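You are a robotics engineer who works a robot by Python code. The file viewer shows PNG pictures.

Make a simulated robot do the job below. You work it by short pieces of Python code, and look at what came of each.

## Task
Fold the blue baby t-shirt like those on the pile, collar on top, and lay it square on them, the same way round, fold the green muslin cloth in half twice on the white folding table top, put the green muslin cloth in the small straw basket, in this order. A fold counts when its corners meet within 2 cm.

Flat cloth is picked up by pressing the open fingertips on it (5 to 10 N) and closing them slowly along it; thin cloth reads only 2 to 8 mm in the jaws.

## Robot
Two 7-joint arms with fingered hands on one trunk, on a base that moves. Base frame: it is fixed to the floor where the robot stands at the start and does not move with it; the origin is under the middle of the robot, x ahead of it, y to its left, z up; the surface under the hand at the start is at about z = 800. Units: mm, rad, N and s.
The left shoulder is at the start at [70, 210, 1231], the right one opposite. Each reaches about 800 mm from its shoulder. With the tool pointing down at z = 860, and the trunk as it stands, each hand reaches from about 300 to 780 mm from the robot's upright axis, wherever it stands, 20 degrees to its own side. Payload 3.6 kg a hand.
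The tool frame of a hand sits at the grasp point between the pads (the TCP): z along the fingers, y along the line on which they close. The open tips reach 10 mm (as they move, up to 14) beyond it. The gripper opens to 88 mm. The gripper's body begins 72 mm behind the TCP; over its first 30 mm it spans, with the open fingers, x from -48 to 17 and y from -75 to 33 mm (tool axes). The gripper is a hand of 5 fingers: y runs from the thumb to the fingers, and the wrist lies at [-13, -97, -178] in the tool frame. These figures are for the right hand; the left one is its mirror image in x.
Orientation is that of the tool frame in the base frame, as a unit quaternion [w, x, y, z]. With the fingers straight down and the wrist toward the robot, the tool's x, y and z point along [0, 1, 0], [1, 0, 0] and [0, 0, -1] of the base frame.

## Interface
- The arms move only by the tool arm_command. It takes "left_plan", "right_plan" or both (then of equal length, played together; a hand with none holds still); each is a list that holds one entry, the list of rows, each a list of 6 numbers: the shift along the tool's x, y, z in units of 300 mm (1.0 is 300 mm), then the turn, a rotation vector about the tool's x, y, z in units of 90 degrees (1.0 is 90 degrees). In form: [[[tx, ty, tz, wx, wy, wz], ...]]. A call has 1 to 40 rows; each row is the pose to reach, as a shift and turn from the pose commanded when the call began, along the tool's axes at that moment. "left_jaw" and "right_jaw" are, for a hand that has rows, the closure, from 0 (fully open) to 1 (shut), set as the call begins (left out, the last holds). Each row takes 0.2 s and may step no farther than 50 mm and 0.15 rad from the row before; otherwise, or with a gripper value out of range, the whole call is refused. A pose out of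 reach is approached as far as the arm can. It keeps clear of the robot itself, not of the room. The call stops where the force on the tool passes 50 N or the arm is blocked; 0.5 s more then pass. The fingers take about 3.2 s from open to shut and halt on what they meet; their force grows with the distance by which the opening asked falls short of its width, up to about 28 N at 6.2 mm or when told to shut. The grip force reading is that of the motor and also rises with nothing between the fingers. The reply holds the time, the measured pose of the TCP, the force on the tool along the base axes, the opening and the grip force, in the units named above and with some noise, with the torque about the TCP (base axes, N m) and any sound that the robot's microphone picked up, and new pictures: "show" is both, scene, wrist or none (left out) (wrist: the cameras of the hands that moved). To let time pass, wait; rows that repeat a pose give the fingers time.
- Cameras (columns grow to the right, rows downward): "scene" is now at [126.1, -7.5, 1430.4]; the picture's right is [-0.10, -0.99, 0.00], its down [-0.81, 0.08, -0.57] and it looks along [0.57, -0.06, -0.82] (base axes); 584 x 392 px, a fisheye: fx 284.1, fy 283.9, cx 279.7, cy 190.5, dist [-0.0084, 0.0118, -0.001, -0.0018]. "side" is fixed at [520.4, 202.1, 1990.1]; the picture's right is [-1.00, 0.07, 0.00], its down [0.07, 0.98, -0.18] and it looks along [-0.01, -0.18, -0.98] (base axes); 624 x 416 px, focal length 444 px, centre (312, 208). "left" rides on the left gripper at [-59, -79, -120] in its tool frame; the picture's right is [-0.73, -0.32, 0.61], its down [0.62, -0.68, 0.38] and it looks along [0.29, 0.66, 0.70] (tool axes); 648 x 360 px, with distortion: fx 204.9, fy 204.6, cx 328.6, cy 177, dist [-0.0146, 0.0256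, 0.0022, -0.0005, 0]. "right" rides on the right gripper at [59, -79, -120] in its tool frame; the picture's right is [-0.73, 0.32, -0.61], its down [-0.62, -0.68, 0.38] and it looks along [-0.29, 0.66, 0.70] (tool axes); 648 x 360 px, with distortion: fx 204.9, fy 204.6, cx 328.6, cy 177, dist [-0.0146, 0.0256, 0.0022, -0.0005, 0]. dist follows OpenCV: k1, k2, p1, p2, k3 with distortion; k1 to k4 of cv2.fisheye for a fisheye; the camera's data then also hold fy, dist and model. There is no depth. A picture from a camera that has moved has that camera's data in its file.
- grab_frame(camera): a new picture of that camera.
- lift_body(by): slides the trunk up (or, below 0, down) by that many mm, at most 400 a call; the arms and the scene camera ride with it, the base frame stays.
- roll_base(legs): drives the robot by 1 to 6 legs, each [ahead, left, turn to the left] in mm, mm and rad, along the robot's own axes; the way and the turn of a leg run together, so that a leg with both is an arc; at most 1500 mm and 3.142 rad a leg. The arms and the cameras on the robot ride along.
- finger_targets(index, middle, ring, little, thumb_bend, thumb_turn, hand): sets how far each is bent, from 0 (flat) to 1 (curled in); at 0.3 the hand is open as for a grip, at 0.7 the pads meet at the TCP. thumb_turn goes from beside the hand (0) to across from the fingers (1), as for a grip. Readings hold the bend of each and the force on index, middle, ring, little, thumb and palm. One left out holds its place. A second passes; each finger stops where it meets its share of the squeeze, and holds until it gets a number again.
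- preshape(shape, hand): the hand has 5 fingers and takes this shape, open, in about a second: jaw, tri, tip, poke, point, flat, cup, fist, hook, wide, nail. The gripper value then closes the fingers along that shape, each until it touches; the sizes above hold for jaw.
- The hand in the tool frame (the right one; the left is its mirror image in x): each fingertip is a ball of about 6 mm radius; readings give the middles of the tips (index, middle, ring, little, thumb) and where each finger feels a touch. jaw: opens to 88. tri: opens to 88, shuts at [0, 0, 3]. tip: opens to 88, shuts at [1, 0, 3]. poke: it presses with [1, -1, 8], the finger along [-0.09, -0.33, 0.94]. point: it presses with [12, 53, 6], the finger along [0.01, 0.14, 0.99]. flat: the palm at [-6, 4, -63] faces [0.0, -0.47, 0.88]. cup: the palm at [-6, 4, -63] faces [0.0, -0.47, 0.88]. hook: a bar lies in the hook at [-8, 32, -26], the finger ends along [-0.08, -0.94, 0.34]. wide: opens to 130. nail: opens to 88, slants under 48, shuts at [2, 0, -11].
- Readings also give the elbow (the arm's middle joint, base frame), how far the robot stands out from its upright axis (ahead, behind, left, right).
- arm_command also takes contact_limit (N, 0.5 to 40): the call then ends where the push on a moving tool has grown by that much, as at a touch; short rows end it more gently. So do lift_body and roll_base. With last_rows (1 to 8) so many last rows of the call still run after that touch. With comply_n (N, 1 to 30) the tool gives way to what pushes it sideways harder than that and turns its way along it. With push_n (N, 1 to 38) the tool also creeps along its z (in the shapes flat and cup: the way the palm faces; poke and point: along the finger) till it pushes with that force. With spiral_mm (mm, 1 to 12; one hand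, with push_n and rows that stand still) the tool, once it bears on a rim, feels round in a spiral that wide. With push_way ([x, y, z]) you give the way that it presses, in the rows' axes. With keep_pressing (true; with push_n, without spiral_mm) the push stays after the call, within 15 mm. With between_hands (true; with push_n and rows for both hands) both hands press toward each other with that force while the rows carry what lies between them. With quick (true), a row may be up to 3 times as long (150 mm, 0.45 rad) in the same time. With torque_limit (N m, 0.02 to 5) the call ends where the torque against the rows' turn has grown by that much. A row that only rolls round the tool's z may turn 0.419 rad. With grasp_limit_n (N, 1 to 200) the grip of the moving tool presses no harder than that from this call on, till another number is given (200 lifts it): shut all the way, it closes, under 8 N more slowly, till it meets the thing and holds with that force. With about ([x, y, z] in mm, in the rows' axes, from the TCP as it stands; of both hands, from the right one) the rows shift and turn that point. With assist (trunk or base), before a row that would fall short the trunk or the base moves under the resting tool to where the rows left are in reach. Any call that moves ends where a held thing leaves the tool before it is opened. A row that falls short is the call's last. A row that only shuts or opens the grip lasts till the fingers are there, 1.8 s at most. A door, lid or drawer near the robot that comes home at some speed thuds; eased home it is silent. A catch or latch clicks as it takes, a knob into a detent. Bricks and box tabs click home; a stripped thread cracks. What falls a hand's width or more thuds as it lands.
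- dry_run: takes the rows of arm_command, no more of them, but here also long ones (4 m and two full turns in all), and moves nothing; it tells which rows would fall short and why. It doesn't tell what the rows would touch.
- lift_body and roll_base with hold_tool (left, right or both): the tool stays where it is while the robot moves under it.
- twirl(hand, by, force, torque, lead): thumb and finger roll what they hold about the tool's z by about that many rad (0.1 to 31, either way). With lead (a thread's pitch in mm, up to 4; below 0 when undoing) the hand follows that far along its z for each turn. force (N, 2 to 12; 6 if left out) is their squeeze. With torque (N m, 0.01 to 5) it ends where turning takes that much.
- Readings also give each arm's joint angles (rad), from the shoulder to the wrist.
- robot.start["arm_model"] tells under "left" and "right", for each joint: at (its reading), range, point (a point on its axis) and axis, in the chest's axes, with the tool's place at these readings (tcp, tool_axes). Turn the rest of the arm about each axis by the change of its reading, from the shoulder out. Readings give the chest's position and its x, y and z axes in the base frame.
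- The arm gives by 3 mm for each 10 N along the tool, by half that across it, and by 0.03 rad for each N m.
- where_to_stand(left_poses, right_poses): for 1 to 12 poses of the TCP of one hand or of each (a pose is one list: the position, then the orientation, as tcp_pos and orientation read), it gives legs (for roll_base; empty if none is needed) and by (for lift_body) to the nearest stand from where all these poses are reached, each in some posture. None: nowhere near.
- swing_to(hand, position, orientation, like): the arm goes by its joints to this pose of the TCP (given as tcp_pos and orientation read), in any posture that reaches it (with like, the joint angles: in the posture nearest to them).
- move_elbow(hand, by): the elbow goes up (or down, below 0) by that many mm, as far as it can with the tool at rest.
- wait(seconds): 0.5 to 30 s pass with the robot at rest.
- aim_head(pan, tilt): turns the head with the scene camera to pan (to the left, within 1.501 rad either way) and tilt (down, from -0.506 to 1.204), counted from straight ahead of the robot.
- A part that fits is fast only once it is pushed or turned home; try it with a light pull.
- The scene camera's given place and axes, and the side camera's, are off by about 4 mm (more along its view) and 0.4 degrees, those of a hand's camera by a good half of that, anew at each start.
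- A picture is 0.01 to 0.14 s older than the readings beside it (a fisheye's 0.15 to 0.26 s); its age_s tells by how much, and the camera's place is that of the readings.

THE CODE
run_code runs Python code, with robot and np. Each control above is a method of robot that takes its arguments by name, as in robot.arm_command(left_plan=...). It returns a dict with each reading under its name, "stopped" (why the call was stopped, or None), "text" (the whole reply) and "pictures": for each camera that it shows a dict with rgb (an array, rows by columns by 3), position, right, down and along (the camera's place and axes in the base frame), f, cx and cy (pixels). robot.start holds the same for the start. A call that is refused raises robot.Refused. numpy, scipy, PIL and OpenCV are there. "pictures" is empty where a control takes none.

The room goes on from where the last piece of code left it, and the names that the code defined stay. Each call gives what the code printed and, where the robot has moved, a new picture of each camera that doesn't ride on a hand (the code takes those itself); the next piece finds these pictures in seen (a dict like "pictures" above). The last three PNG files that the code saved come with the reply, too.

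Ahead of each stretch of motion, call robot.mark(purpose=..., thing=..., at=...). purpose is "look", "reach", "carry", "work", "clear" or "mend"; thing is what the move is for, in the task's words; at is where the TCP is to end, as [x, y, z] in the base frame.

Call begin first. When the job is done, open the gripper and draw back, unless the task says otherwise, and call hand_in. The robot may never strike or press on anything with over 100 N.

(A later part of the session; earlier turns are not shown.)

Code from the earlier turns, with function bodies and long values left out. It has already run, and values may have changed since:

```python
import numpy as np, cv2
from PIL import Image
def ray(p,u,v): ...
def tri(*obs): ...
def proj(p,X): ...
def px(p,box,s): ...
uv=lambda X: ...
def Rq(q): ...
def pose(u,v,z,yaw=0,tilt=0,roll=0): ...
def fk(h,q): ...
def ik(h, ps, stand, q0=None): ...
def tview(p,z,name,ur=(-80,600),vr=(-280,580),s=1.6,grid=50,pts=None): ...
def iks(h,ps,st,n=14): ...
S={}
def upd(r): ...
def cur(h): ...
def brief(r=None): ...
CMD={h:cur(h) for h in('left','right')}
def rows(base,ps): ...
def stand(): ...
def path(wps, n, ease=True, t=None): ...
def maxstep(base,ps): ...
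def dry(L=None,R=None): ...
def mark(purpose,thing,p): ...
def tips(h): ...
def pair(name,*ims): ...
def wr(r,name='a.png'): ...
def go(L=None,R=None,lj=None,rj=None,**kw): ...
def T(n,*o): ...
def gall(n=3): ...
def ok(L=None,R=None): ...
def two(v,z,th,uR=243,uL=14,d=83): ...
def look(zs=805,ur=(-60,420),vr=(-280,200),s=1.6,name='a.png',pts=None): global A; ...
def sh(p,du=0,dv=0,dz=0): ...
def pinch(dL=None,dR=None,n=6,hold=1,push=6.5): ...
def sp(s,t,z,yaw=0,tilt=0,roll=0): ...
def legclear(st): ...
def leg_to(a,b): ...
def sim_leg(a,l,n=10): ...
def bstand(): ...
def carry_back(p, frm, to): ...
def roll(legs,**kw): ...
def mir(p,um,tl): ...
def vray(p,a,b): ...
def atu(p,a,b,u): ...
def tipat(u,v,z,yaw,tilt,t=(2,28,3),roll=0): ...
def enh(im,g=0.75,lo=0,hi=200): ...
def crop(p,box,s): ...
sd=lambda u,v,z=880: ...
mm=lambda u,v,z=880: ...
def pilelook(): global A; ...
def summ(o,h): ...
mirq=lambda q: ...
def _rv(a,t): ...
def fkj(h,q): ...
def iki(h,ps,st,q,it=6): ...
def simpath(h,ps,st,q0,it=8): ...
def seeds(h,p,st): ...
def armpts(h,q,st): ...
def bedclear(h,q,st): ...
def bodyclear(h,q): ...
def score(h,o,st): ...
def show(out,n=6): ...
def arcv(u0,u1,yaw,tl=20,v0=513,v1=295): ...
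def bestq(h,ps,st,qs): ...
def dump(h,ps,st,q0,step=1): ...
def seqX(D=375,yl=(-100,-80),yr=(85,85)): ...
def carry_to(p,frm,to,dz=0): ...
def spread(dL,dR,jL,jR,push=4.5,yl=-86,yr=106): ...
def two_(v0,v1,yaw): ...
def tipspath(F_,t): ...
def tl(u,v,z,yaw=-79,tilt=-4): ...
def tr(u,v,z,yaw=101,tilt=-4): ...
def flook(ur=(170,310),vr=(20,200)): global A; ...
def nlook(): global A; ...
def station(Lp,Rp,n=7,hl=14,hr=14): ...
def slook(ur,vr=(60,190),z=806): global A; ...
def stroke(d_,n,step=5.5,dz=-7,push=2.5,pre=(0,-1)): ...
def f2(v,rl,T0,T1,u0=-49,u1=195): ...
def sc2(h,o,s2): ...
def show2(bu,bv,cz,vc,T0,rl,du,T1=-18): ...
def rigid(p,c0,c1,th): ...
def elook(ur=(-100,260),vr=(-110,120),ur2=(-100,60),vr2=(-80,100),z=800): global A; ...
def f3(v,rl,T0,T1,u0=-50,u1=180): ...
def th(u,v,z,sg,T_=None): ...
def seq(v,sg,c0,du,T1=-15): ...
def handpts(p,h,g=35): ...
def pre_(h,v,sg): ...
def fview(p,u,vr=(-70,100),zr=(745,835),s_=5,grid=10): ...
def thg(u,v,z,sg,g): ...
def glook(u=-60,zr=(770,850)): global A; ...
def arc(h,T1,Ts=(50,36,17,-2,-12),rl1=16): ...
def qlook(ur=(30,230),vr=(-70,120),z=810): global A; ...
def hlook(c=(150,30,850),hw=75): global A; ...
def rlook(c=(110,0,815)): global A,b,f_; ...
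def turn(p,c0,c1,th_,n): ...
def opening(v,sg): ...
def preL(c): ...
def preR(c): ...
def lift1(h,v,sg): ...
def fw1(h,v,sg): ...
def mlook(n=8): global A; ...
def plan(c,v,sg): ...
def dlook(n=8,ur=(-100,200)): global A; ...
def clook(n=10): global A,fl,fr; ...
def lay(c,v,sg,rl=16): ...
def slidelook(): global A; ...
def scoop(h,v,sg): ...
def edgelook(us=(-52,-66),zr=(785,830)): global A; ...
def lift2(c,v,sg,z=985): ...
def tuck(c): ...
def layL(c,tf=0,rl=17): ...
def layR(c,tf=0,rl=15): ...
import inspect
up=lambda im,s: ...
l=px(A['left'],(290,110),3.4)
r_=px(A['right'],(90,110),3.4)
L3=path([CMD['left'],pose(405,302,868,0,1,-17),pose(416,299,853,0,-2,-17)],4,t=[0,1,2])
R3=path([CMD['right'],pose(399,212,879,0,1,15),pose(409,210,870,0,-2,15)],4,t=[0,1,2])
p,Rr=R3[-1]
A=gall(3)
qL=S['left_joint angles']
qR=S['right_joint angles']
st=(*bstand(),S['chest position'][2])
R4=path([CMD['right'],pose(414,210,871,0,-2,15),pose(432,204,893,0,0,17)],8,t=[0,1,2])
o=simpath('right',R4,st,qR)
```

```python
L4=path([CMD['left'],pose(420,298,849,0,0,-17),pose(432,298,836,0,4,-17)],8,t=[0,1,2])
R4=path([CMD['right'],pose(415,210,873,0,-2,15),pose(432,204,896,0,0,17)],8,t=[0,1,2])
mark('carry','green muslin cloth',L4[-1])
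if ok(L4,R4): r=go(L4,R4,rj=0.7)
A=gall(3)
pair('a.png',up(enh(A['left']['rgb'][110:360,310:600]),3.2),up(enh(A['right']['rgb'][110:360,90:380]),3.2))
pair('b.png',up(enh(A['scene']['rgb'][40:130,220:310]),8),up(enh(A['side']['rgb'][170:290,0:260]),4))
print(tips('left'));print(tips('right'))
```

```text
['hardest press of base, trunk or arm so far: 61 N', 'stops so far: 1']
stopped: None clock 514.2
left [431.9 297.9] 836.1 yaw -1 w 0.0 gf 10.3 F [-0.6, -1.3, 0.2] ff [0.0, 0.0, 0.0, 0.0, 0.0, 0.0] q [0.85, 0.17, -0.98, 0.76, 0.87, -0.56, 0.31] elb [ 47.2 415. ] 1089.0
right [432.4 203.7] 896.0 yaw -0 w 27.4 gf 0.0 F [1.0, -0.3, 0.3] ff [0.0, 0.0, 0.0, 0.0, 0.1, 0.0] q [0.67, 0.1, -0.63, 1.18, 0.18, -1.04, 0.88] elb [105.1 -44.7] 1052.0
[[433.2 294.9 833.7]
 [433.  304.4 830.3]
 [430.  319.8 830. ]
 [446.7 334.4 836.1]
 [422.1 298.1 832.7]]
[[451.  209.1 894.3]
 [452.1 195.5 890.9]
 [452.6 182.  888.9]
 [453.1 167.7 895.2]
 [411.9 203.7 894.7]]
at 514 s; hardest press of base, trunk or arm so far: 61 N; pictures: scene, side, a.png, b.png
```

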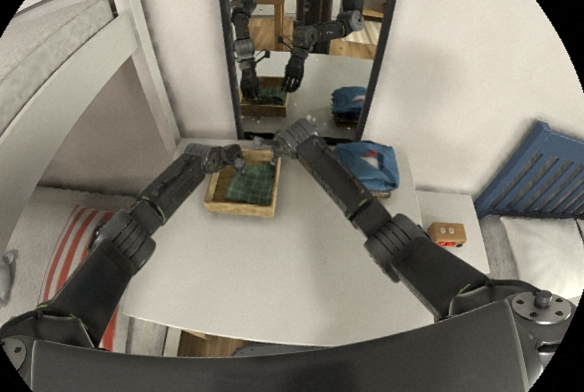

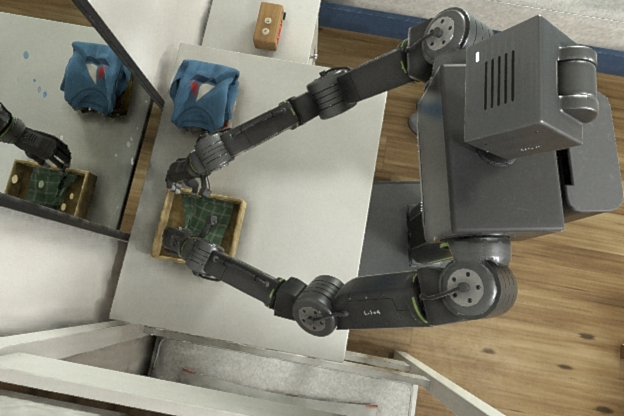

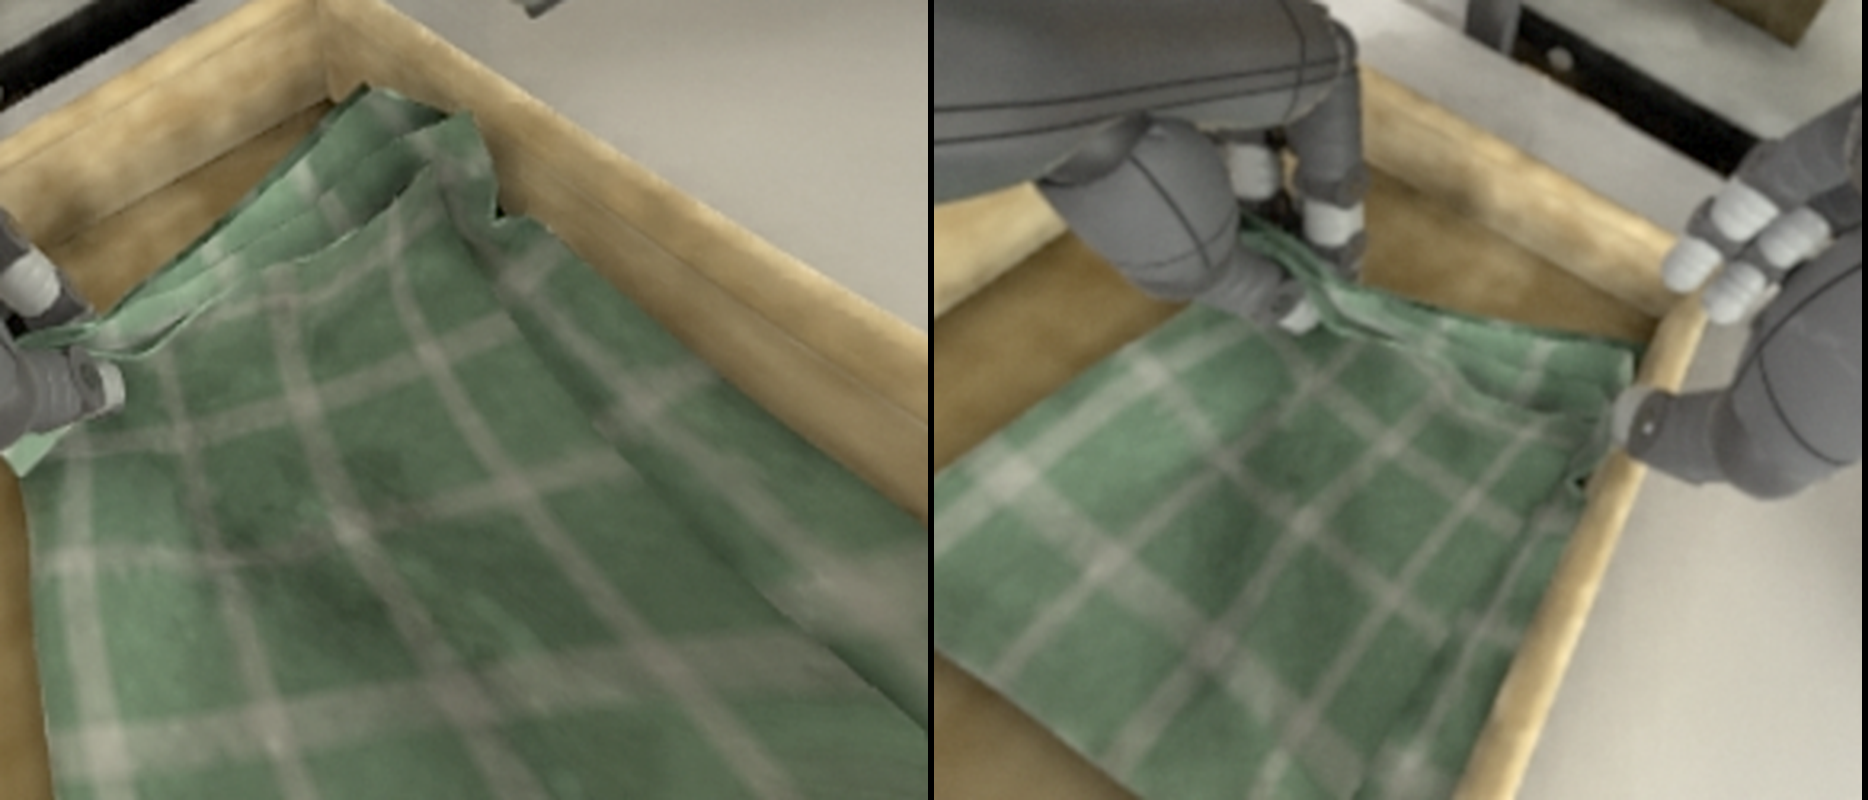

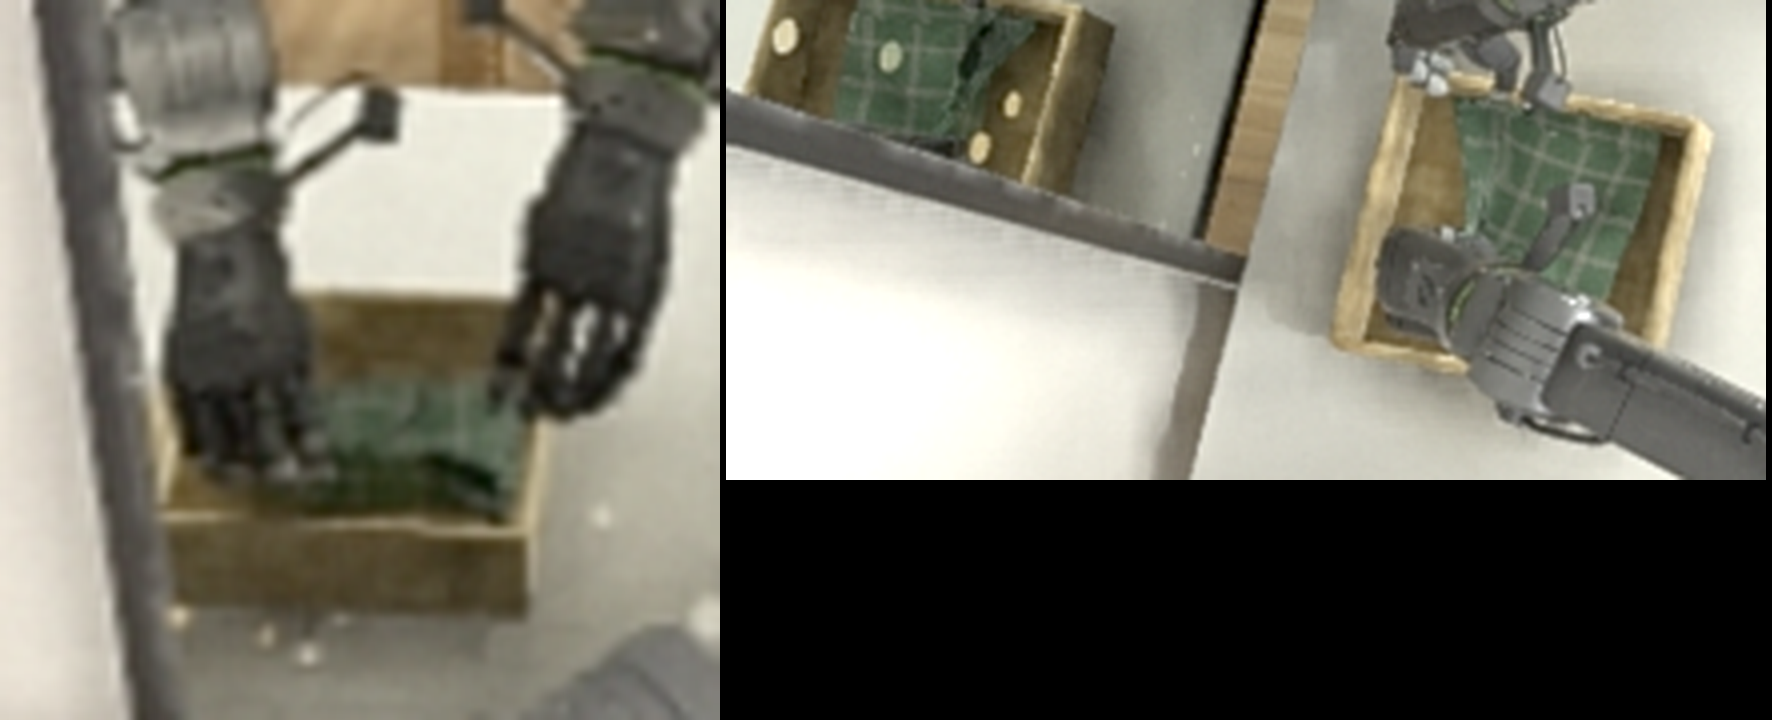

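```python
A=gall(8)
bl=(390,125,490,205); br=(240,195,340,275)
pair('a.png',enh(crop(A['left'],bl,9),0.7,10,190),enh(crop(A['right'],br,9),0.7,10,190))
pair('b.png',enh(crop(A['side'],(30,155,90,205),14),0.7,10,190),enh(crop(A['side'],(165,180,225,230),14),0.7,10,190))
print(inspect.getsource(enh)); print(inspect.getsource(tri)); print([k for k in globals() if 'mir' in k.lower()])
```

```text
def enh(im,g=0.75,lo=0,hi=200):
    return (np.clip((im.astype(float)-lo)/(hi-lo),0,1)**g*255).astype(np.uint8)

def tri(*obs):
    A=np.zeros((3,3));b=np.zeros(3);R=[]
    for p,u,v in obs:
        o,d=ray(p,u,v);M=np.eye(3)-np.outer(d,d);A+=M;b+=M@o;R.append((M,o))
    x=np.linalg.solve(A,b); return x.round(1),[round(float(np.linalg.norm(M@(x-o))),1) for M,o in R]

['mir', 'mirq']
at 514 s; hardest press of base, trunk or arm so far: 61 N; pictures: a.png, b.png
```

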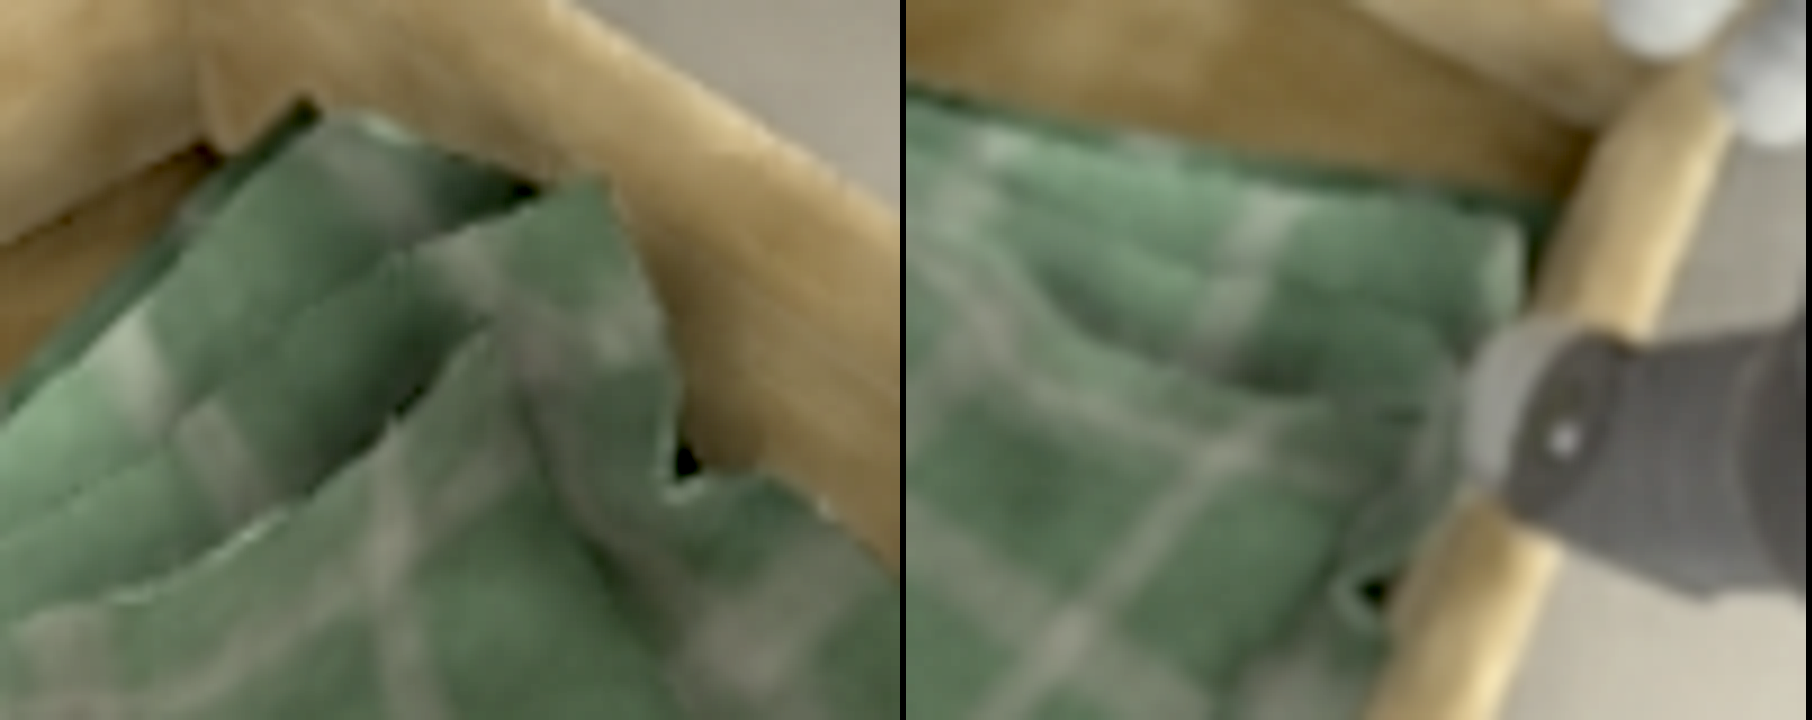

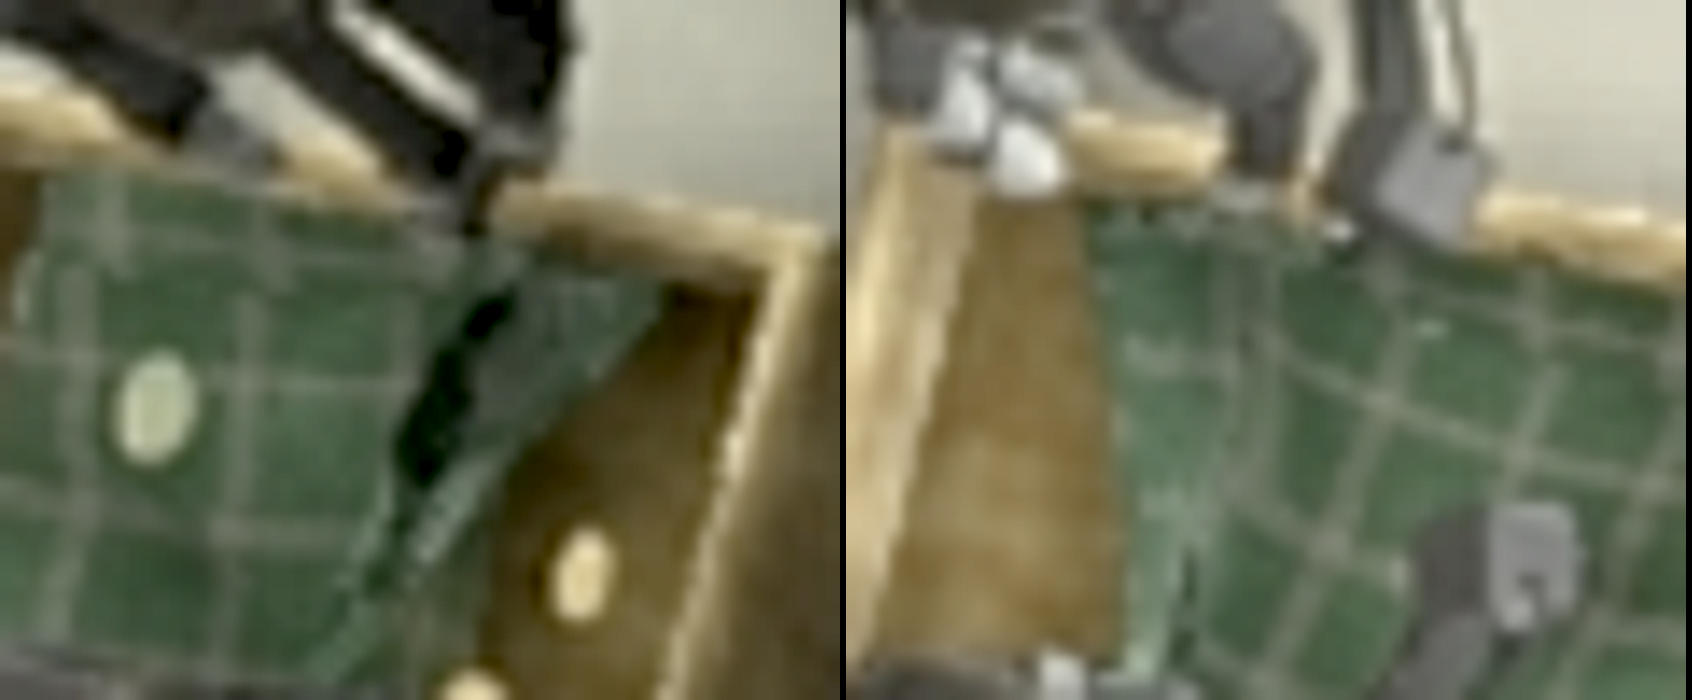

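```python
l=px(A['left'],bl,9); r_=px(A['right'],br,9)
P1=T('P1',l(305,100),r_(649,205))
P2=T('P2',l(350,112),r_(609,220))
P3=T('P3',l(603,175),r_(544,350))
P4=T('P4',l(500,318),r_(514,405))
T('l4 cross',l(388,550),r_(325,450))
T('l4 stripe edge',l(385,432),r_(385,400))
T('l3 stripe edge',l(440,250),r_(330,275))
T('l2 stripe edge',l(130,318),r_(365,195))
T('l2 stripe edge b',l(330,150),r_(365,195))
T('notch',l(680,490),r_(440,595))
Ps=[P1,P2,P3,P4]
print(np.array([[np.linalg.norm(a-b) for a in Ps] for b in Ps]))
# epipolar lines from the left picture into the right
im=enh(crop(A['right'],br,9),0.7,10,190).copy()
for (a,b),c in zip([(305,100),(350,112),(603,175),(500,318)],[(255,0,0),(255,255,0),(0,0,255),(255,0,255)]):
    o,d=ray(*l(a,b))
    for z in range(806,862,4):
        X=o+d*(z-o[2])/d[2]; m=proj(A['right'],X); q=(int((m[0]-br[0]+.5)*9),int((m[1]-br[1]+.5)*9))
        cv2.circle(im,q,2,c,-1)
        if z%8==6: cv2.putText(im,str(z),(q[0],q[1]-5),0,.35,c,1)
    print([(z,uv(o+d*(z-o[2])/d[2]).round(0).tolist()) for z in (815,825,835,845)])
pair('a.png',enh(crop(A['left'],bl,9),0.7,10,190),im)
```

```text
P1 [460.9 204.1] 835.5 [0.3, 0.3]
P2 [450.9 207.8] 844.0 [1.6, 1.6]
P3 [425.5 208.5] 857.8 [4.1, 4.1]
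P4 [431.9 207.9] 834.2 [1.1, 1.1]
l4 cross [422.8 223.7] 824.7 [0.1, 0.1]
l4 stripe edge [427.  220.7] 833.9 [0.3, 0.3]
l3 stripe edge [414.8 228.9] 874.1 [4.6, 4.6]
l2 stripe edge [441.3 232.9] 844.1 [0.4, 0.4]
l2 stripe edge b [422.3 229.9] 876.9 [3.8, 3.8]
notch [413.6 206.2] 829.0 [0.3, 0.3]
[[ 0.  13.6 42.1 29.3]
 [13.6  0.  29.  21.4]
 [42.1 29.   0.  24.5]
 [29.3 21.4 24.5  0. ]]
[(815, [480.0, 193.0]), (825, [470.0, 198.0]), (835, [461.0, 204.0]), (845, [452.0, 209.0])]
[(815, [475.0, 190.0]), (825, [466.0, 196.0]), (835, [457.0, 202.0]), (845, [448.0, 208.0])]
[(815, [453.0, 180.0]), (825, [445.0, 186.0]), (835, [438.0, 193.0]), (845, [430.0, 199.0])]
[(815, [444.0, 197.0]), (825, [437.0, 203.0]), (835, [430.0, 208.0]), (845, [424.0, 213.0])]
at 514 s; hardest press of base, trunk or arm so far: 61 N; pictures: a.png
```

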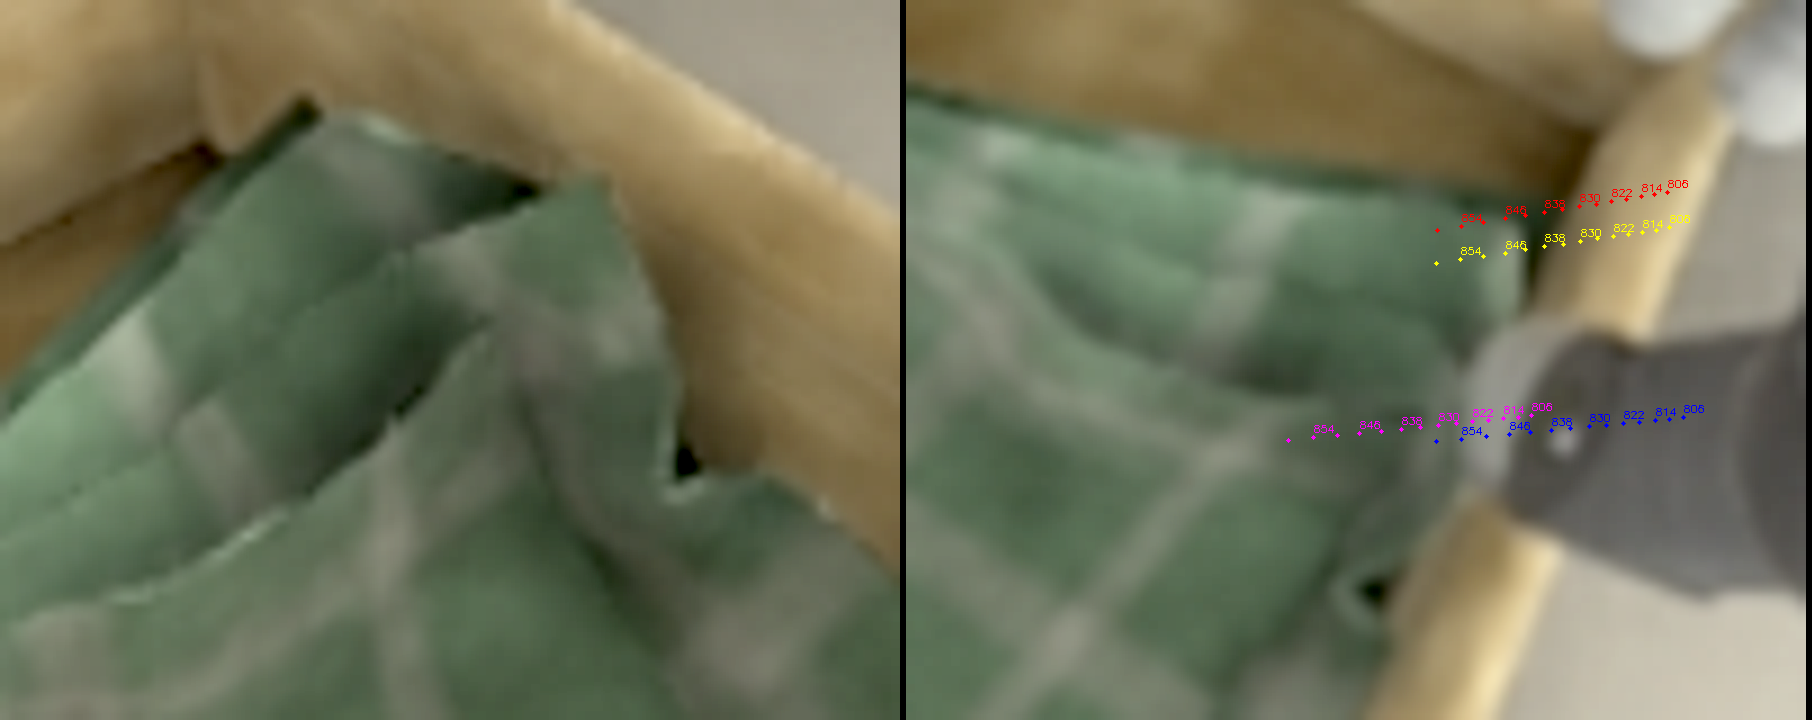

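```python
bl2=(300,120,640,360); br2=(60,170,360,360)
Image.fromarray(enh(crop(A['left'],bl2,5),0.8,10,170)).save('a.png')
Image.fromarray(enh(crop(A['right'],br2,6),0.8,10,170)).save('b.png')
pair('c.png',enh(tview(A['side'],815,None,(285,505),(180,390),4,grid=20)),enh(tview(A['scene'],815,None,(285,505),(180,390),4,grid=20)))
```

```text
at 514 s; hardest press of base, trunk or arm so far: 61 N; pictures: a.png, b.png, c.png
```

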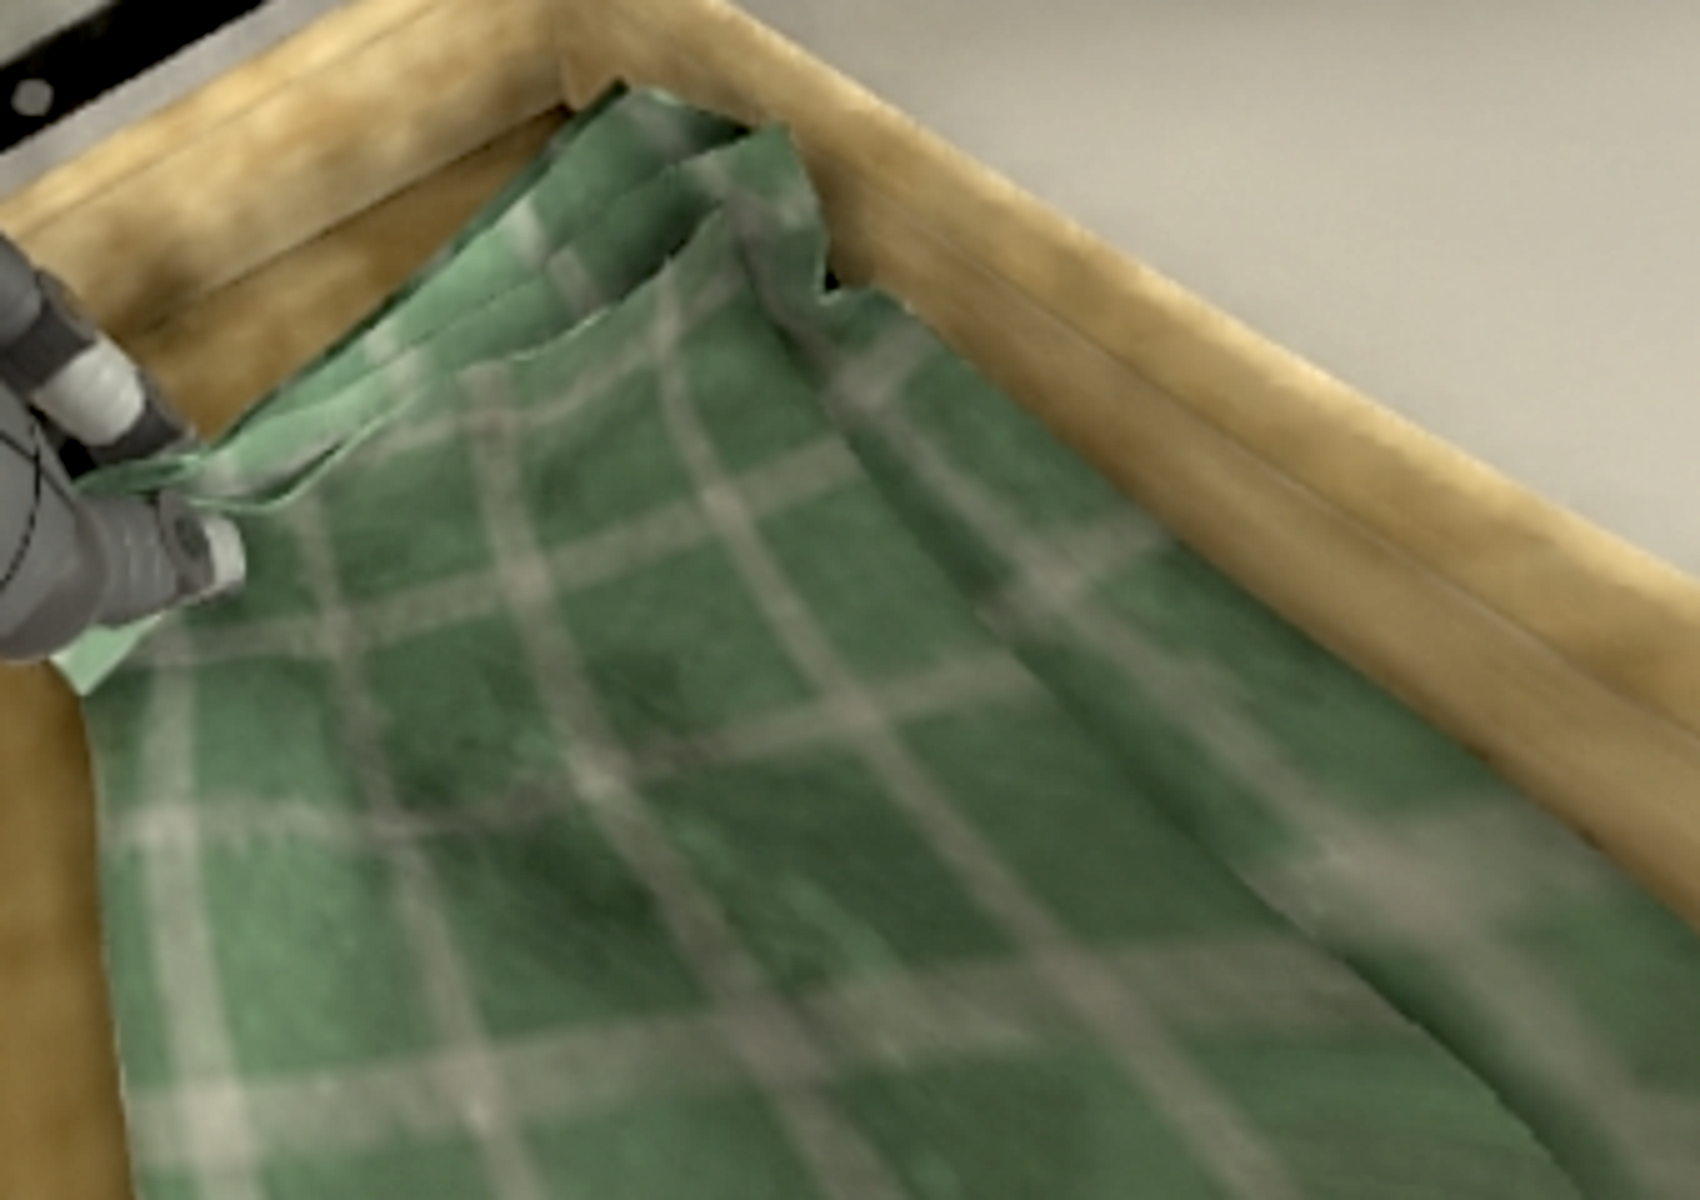

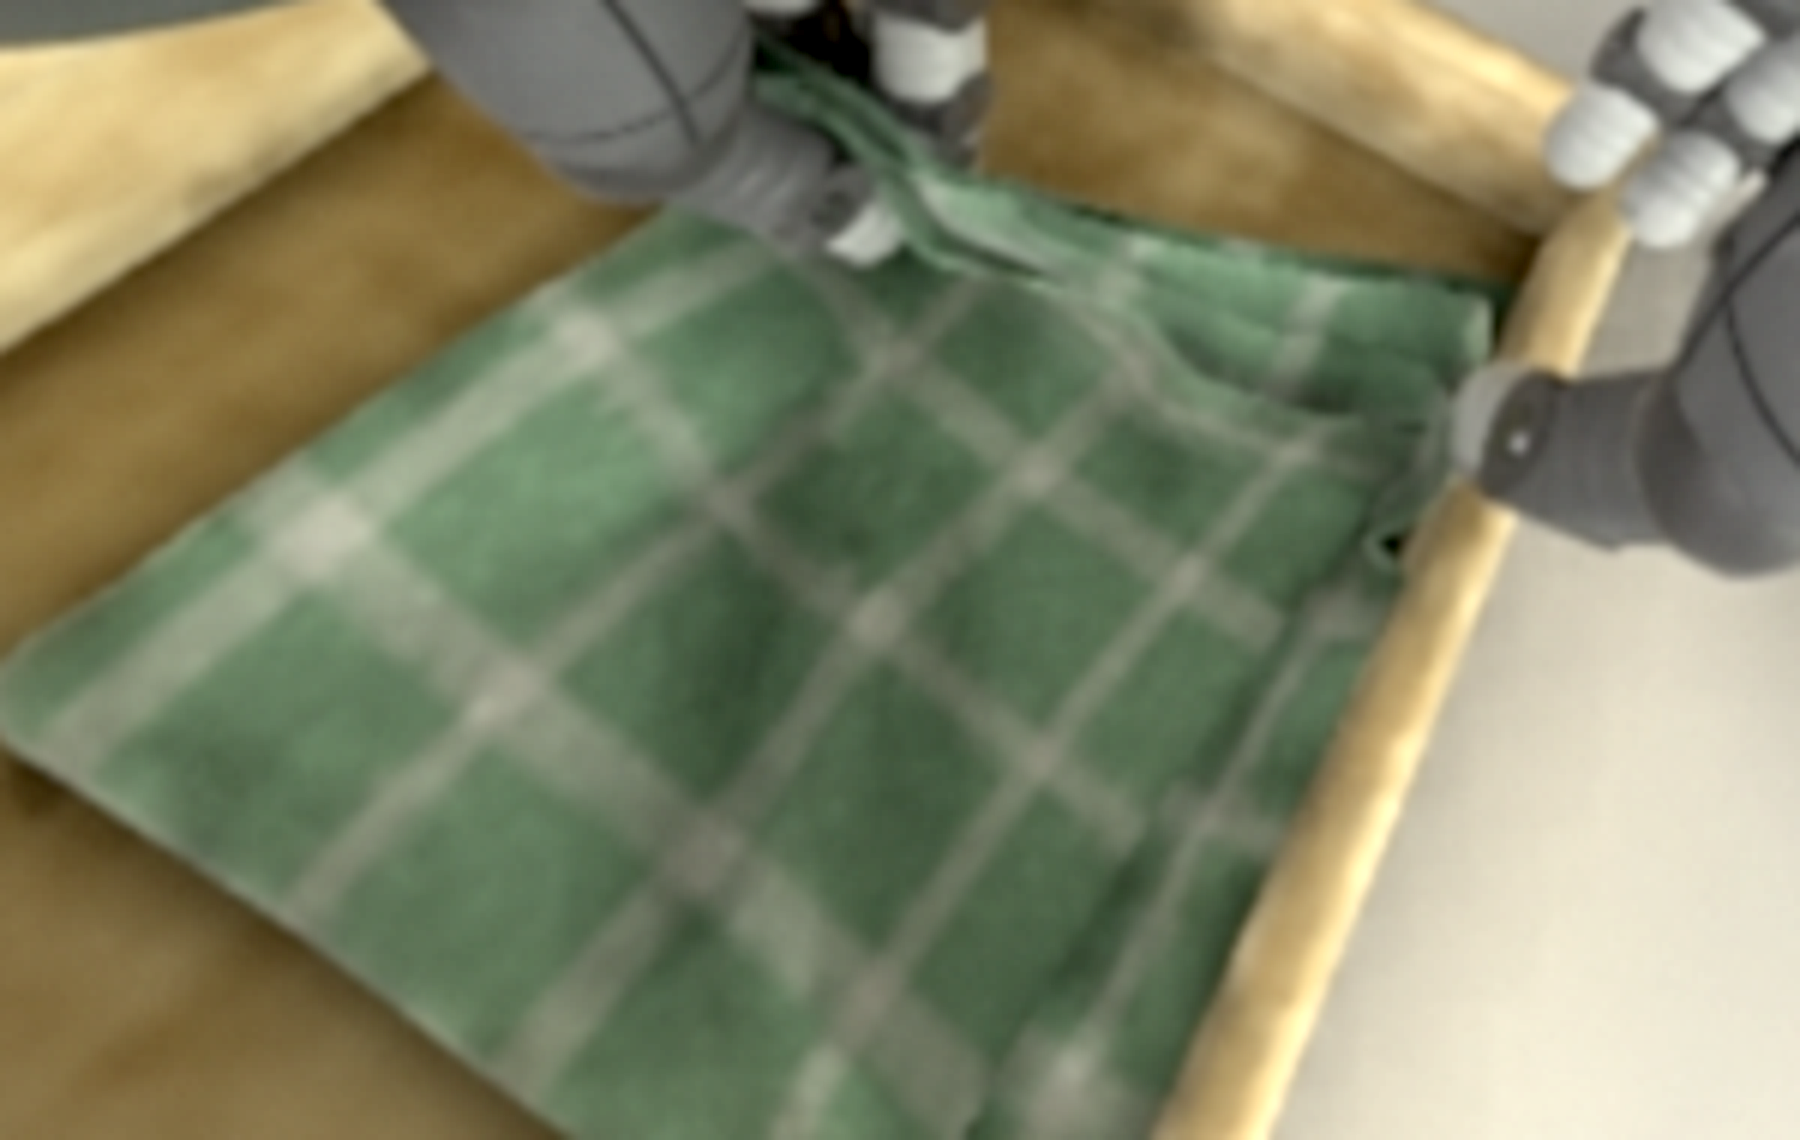

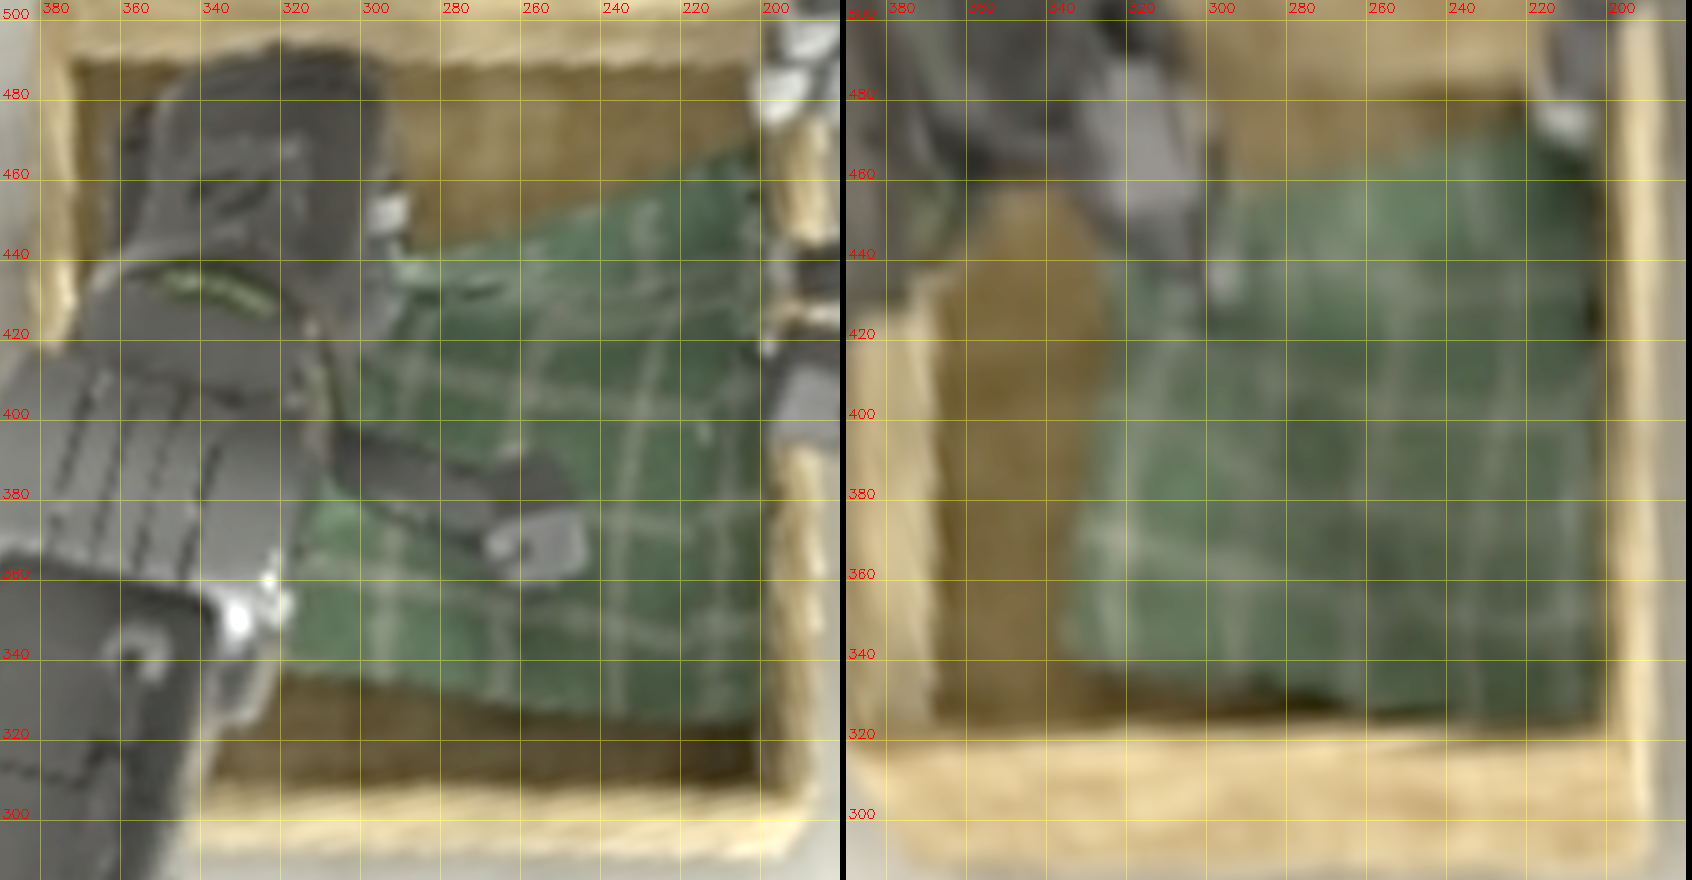

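```python
l2=px(A['left'],bl2,5); r2=px(A['right'],br2,6)
C={}
for n,a,b in [('c41',(662,335),(1297,452)),('c42',(495,420),(1135,365)),('c31',(727,508),(1187,575)),('c32',(527,580),(1035,470)),('c33',(338,632),(895,357)),('c21',(858,708),(1042,762)),('c22',(598,778),(878,620)),('c23',(392,826),(728,505)),('c24',(172,825),(585,335)),('c11',(1088,992),(868,1005)),('c12',(772,1045),(705,858)),('c13',(468,1085),(500,700)),('c14',(210,1115),(322,538)),('d3',(868,392),(1325,618)),('d2',(1052,578),(1207,820)),('d1',(1400,890),(1075,1095)),('l2 edge s1',(518,205),(1330,283)),('l2 edge s2',(372,342),(1137,245)),('l3 edge s1',(562,255),(1300,335)),('l1 edge s1',(505,200),(1245,245)),('l4 edge s1',(660,272),(1320,422)),('l4 edge s2',(487,366),(1150,335)),('l4 right3',(845,450),(1270,630)),('l4 right2',(1025,670),(1132,835))]:
    C[n]=T(n,l2(*a),r2(*b))
```

```text
c41 [423.6 223.6] 822.3 [0.1, 0.1]
c42 [421.9 252.1] 827.2 [0.5, 0.5]
c31 [403.1 229.2] 807.8 [0.4, 0.4]
c32 [407.1 258.7] 807.3 [0.3, 0.3]
c33 [412.7 287.5] 808.4 [0.1, 0.1]
c21 [373.5 234.1] 810.6 [0.1, 0.1]
c22 [380.3 265.3] 806.2 [0.3, 0.3]
c23 [385.1 292.4] 808.6 [0.1, 0.1]
c24 [393.3 317.7] 823.7 [0.5, 0.5]
c11 [344.7 236.9] 816.5 [0.0, 0.0]
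c12 [350.3 264.7] 809.0 [0.2, 0.2]
c13 [356.7 296. ] 814.7 [0.5, 0.5]
c14 [363.9 324.6] 818.3 [0.6, 0.6]
d3 [404.2 207.2] 818.1 [0.2, 0.2]
d2 [374.9 210.1] 820.0 [0.2, 0.2]
d1 [344.4 209.3] 815.7 [0.6, 0.6]
l2 edge s1 [443.6 232.1] 840.5 [0.2, 0.2]
l2 edge s2 [435.3 261.4] 838.7 [0.4, 0.4]
l3 edge s1 [434.2 231.8] 837.8 [0.4, 0.4]
l1 edge s1 [428.7 242.5] 864.3 [2.7, 2.7]
l4 edge s1 [424.4 222.8] 836.4 [0.0, 0.0]
l4 edge s2 [422.2 251. ] 840.3 [0.6, 0.6]
l4 right3 [400.  213.8] 814.7 [0.2, 0.2]
l4 right2 [369.7 218.1] 814.7 [0.4, 0.4]
at 514 s; hardest press of base, trunk or arm so far: 61 N; pictures: none, as the robot has not moved
```

```python
qL=S['left_joint angles']; qR=S['right_joint angles']; st=(*bstand(),S['chest position'][2]); print(st,S['trunk travel left (down, up)'],S['stands out'])
for dz in (0,-50,-90):
    s2=(*st[:3],st[3]+dz)
    for (u,v,z,y,t,r) in [(495,150,905,0,5,3),(480,150,905,0,8,3),(470,150,900,10,10,3)]:
        ps=path([CMD['right'],pose(u,v,z,y,t,r)],8); o=simpath('right',ps,s2,qR); print('R',dz,u,summ(o,'right'),np.round(score('right',o,s2),2),np.round(o[-1][0],2))
    for y in (0,-12):
        ps=path([CMD['left'],pose(438,298,890,0,4,-17),pose(372,232,870,y,0,-6),pose(372,232,811,y,0,-6),pose(420,230,811,y,0,-6)],24); o=simpath('left',ps,s2,qL); print('L',dz,y,summ(o,'left'),np.round(score('left',o,s2),2),np.round(o[-1][0],2))
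```

```text
(np.float64(-213.2), np.float64(116.3), np.float64(11.140222398454629), 1277.5) [-814.0, 126.0] [710.0, 270.0, 320.0, 300.0]
R 0 495 err 0 marg 0.39(j6) elb v -42..-32 z 1061..1098 u 109..139 [  0.3 399.1 104.3] [ 0.9  0.1 -0.7  0.8  0.1 -1.   0.8]
R 0 480 err 0 marg 0.39(j6) elb v -48..-43 z 1059..1078 u 108..126 [  0.3 399.2 103.7] [ 0.8  0.1 -0.7  1.   0.  -1.   0.8]
R 0 470 err 0 marg 0.40(j6) elb v -72..-45 z 1058..1067 u 107..118 [  0.3 401.  103.8] [ 0.7  0.2 -0.7  1.1  0.1 -0.9  0.7]
L 0 0 err 0 marg 0.33(j2) elb v 337..431 z 1066..1105 u 27..65 [  0.1  92.3 111.4] [ 0.9 -0.1 -1.1  0.5  0.6 -0.6  0.6]
L 0 -12 err 0 marg 0.30(j2) elb v 330..434 z 1073..1114 u 32..73 [ -0.1  91.3 117.4] [ 0.9 -0.1 -1.1  0.4  0.9 -0.5  0. ]
R -50 495 err 0 marg 0.25(j6) elb v -47..-42 z 1019..1055 u 118..146 [  0.2 399.1 111.6] [ 0.9  0.1 -0.7  1.   0.1 -1.1  0.8]
R -50 480 err 0 marg 0.24(j6) elb v -56..-48 z 1017..1036 u 116..134 [  0.2 399.2 111. ] [ 0.8  0.1 -0.7  1.1  0.1 -1.1  0.8]
R -50 470 err 0 marg 0.25(j6) elb v -80..-50 z 1017..1026 u 116..126 [  0.2 401.  111.1] [ 0.8  0.2 -0.7  1.2  0.2 -1.1  0.7]
L -50 0 err 0 marg 0.32(j6) elb v 376..446 z 1027..1067 u 31..62 [  0.3  98.4 125.2] [ 0.9  0.1 -1.1  0.8  0.5 -0.8  0.7]
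L -50 -12 err 0 marg 0.42(j6) elb v 380..449 z 1034..1067 u 33..66 [  0.3  98.1 130.8] [ 0.9  0.1 -1.1  0.8  0.8 -0.7  0.3]
R -90 495 err 0 marg 0.14(j6) elb v -48..-46 z 988..1025 u 126..153 [  0.1 399.2 118.5] [ 0.9  0.1 -0.7  1.1  0.2 -1.2  0.7]
R -90 480 err 0 marg 0.14(j6) elb v -59..-48 z 987..1007 u 125..142 [  0.1 399.2 117.9] [ 0.9  0.2 -0.7  1.2  0.1 -1.2  0.8]
R -90 470 err 0 marg 0.15(j6) elb v -82..-50 z 986..996 u 125..134 [  0.1 401.  117.9] [ 0.8  0.2 -0.7  1.3  0.2 -1.2  0.7]
L -90 0 err 0 marg 0.24(j6) elb v 395..457 z 1002..1040 u 37..65 [  0.2 109.6 137.4] [ 1.   0.1 -1.1  1.   0.6 -0.9  0.7]
L -90 -12 err 0 marg 0.33(j6) elb v 399..458 z 1007..1041 u 38..68 [  0.3 109.  142. ] [ 1.   0.1 -1.1  0.9  0.8 -0.8  0.4]
at 514 s; hardest press of base, trunk or arm so far: 61 N; pictures: none, as the robot has not moved
```

```python
L5=path([CMD['left'],pose(434,298,838,0,4,-17),pose(438,297,858,0,5,-16),pose(434,294,888,0,6,-14)],9,t=[0,3,6,9])
R5=path([CMD['right'],pose(462,175,906,0,2,12),pose(490,150,908,0,6,3)],9,t=[0,1,2])
mark('clear','green muslin cloth',L5[-1])
if ok(L5,R5): r=go(L5,R5,lj=0.7)
A=gall(8)
Image.fromarray(up(enh(A['left']['rgb'],0.8,10,190),2.8)).save('a.png')
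Image.fromarray(up(enh(A['right']['rgb'],0.8,10,190),2.8)).save('b.png')
pair('c.png',enh(tview(A['side'],815,None,(285,505),(180,390),4,grid=20)),enh(tview(A['scene'],815,None,(285,505),(180,390),4,grid=20)))
print(tips('left'));print(tips('right'))
```

```text
['hardest press of base, trunk or arm so far: 61 N', 'stops so far: 1']
stopped: None clock 516.8
left [433.4 293.8] 888.5 yaw -2 w 27.0 gf 0.1 F [0.0, -0.1, -1.0] ff [0.1, 0.0, 0.0, 0.0, 0.1, 0.1] q [0.86, 0.26, -0.97, 1.02, 0.68, -0.72, 0.52] elb [ 41.1 439.3] 1092.0
right [490.1 150.5] 908.3 yaw 0 w 27.4 gf 0.1 F [0.5, -0.1, 0.1] ff [0.1, 0.0, 0.1, 0.0, 0.1, 0.0] q [0.81, 0.11, -0.68, 1.0, 0.06, -1.03, 0.81] elb [133.5 -42.7] 1083.0
[[453.9 288.6 888.9]
 [452.6 302.8 884.8]
 [454.  316.6 884.8]
 [454.5 330.3 891.6]
 [414.2 294.1 884.5]]
[[508.9 155.2 907.3]
 [510.  141.2 907.4]
 [510.3 127.7 908.8]
 [509.8 115.3 918.4]
 [469.8 150.2 904.9]]
at 517 s; hardest press of base, trunk or arm so far: 61 N; pictures: scene, side, a.png, b.png, c.png
```

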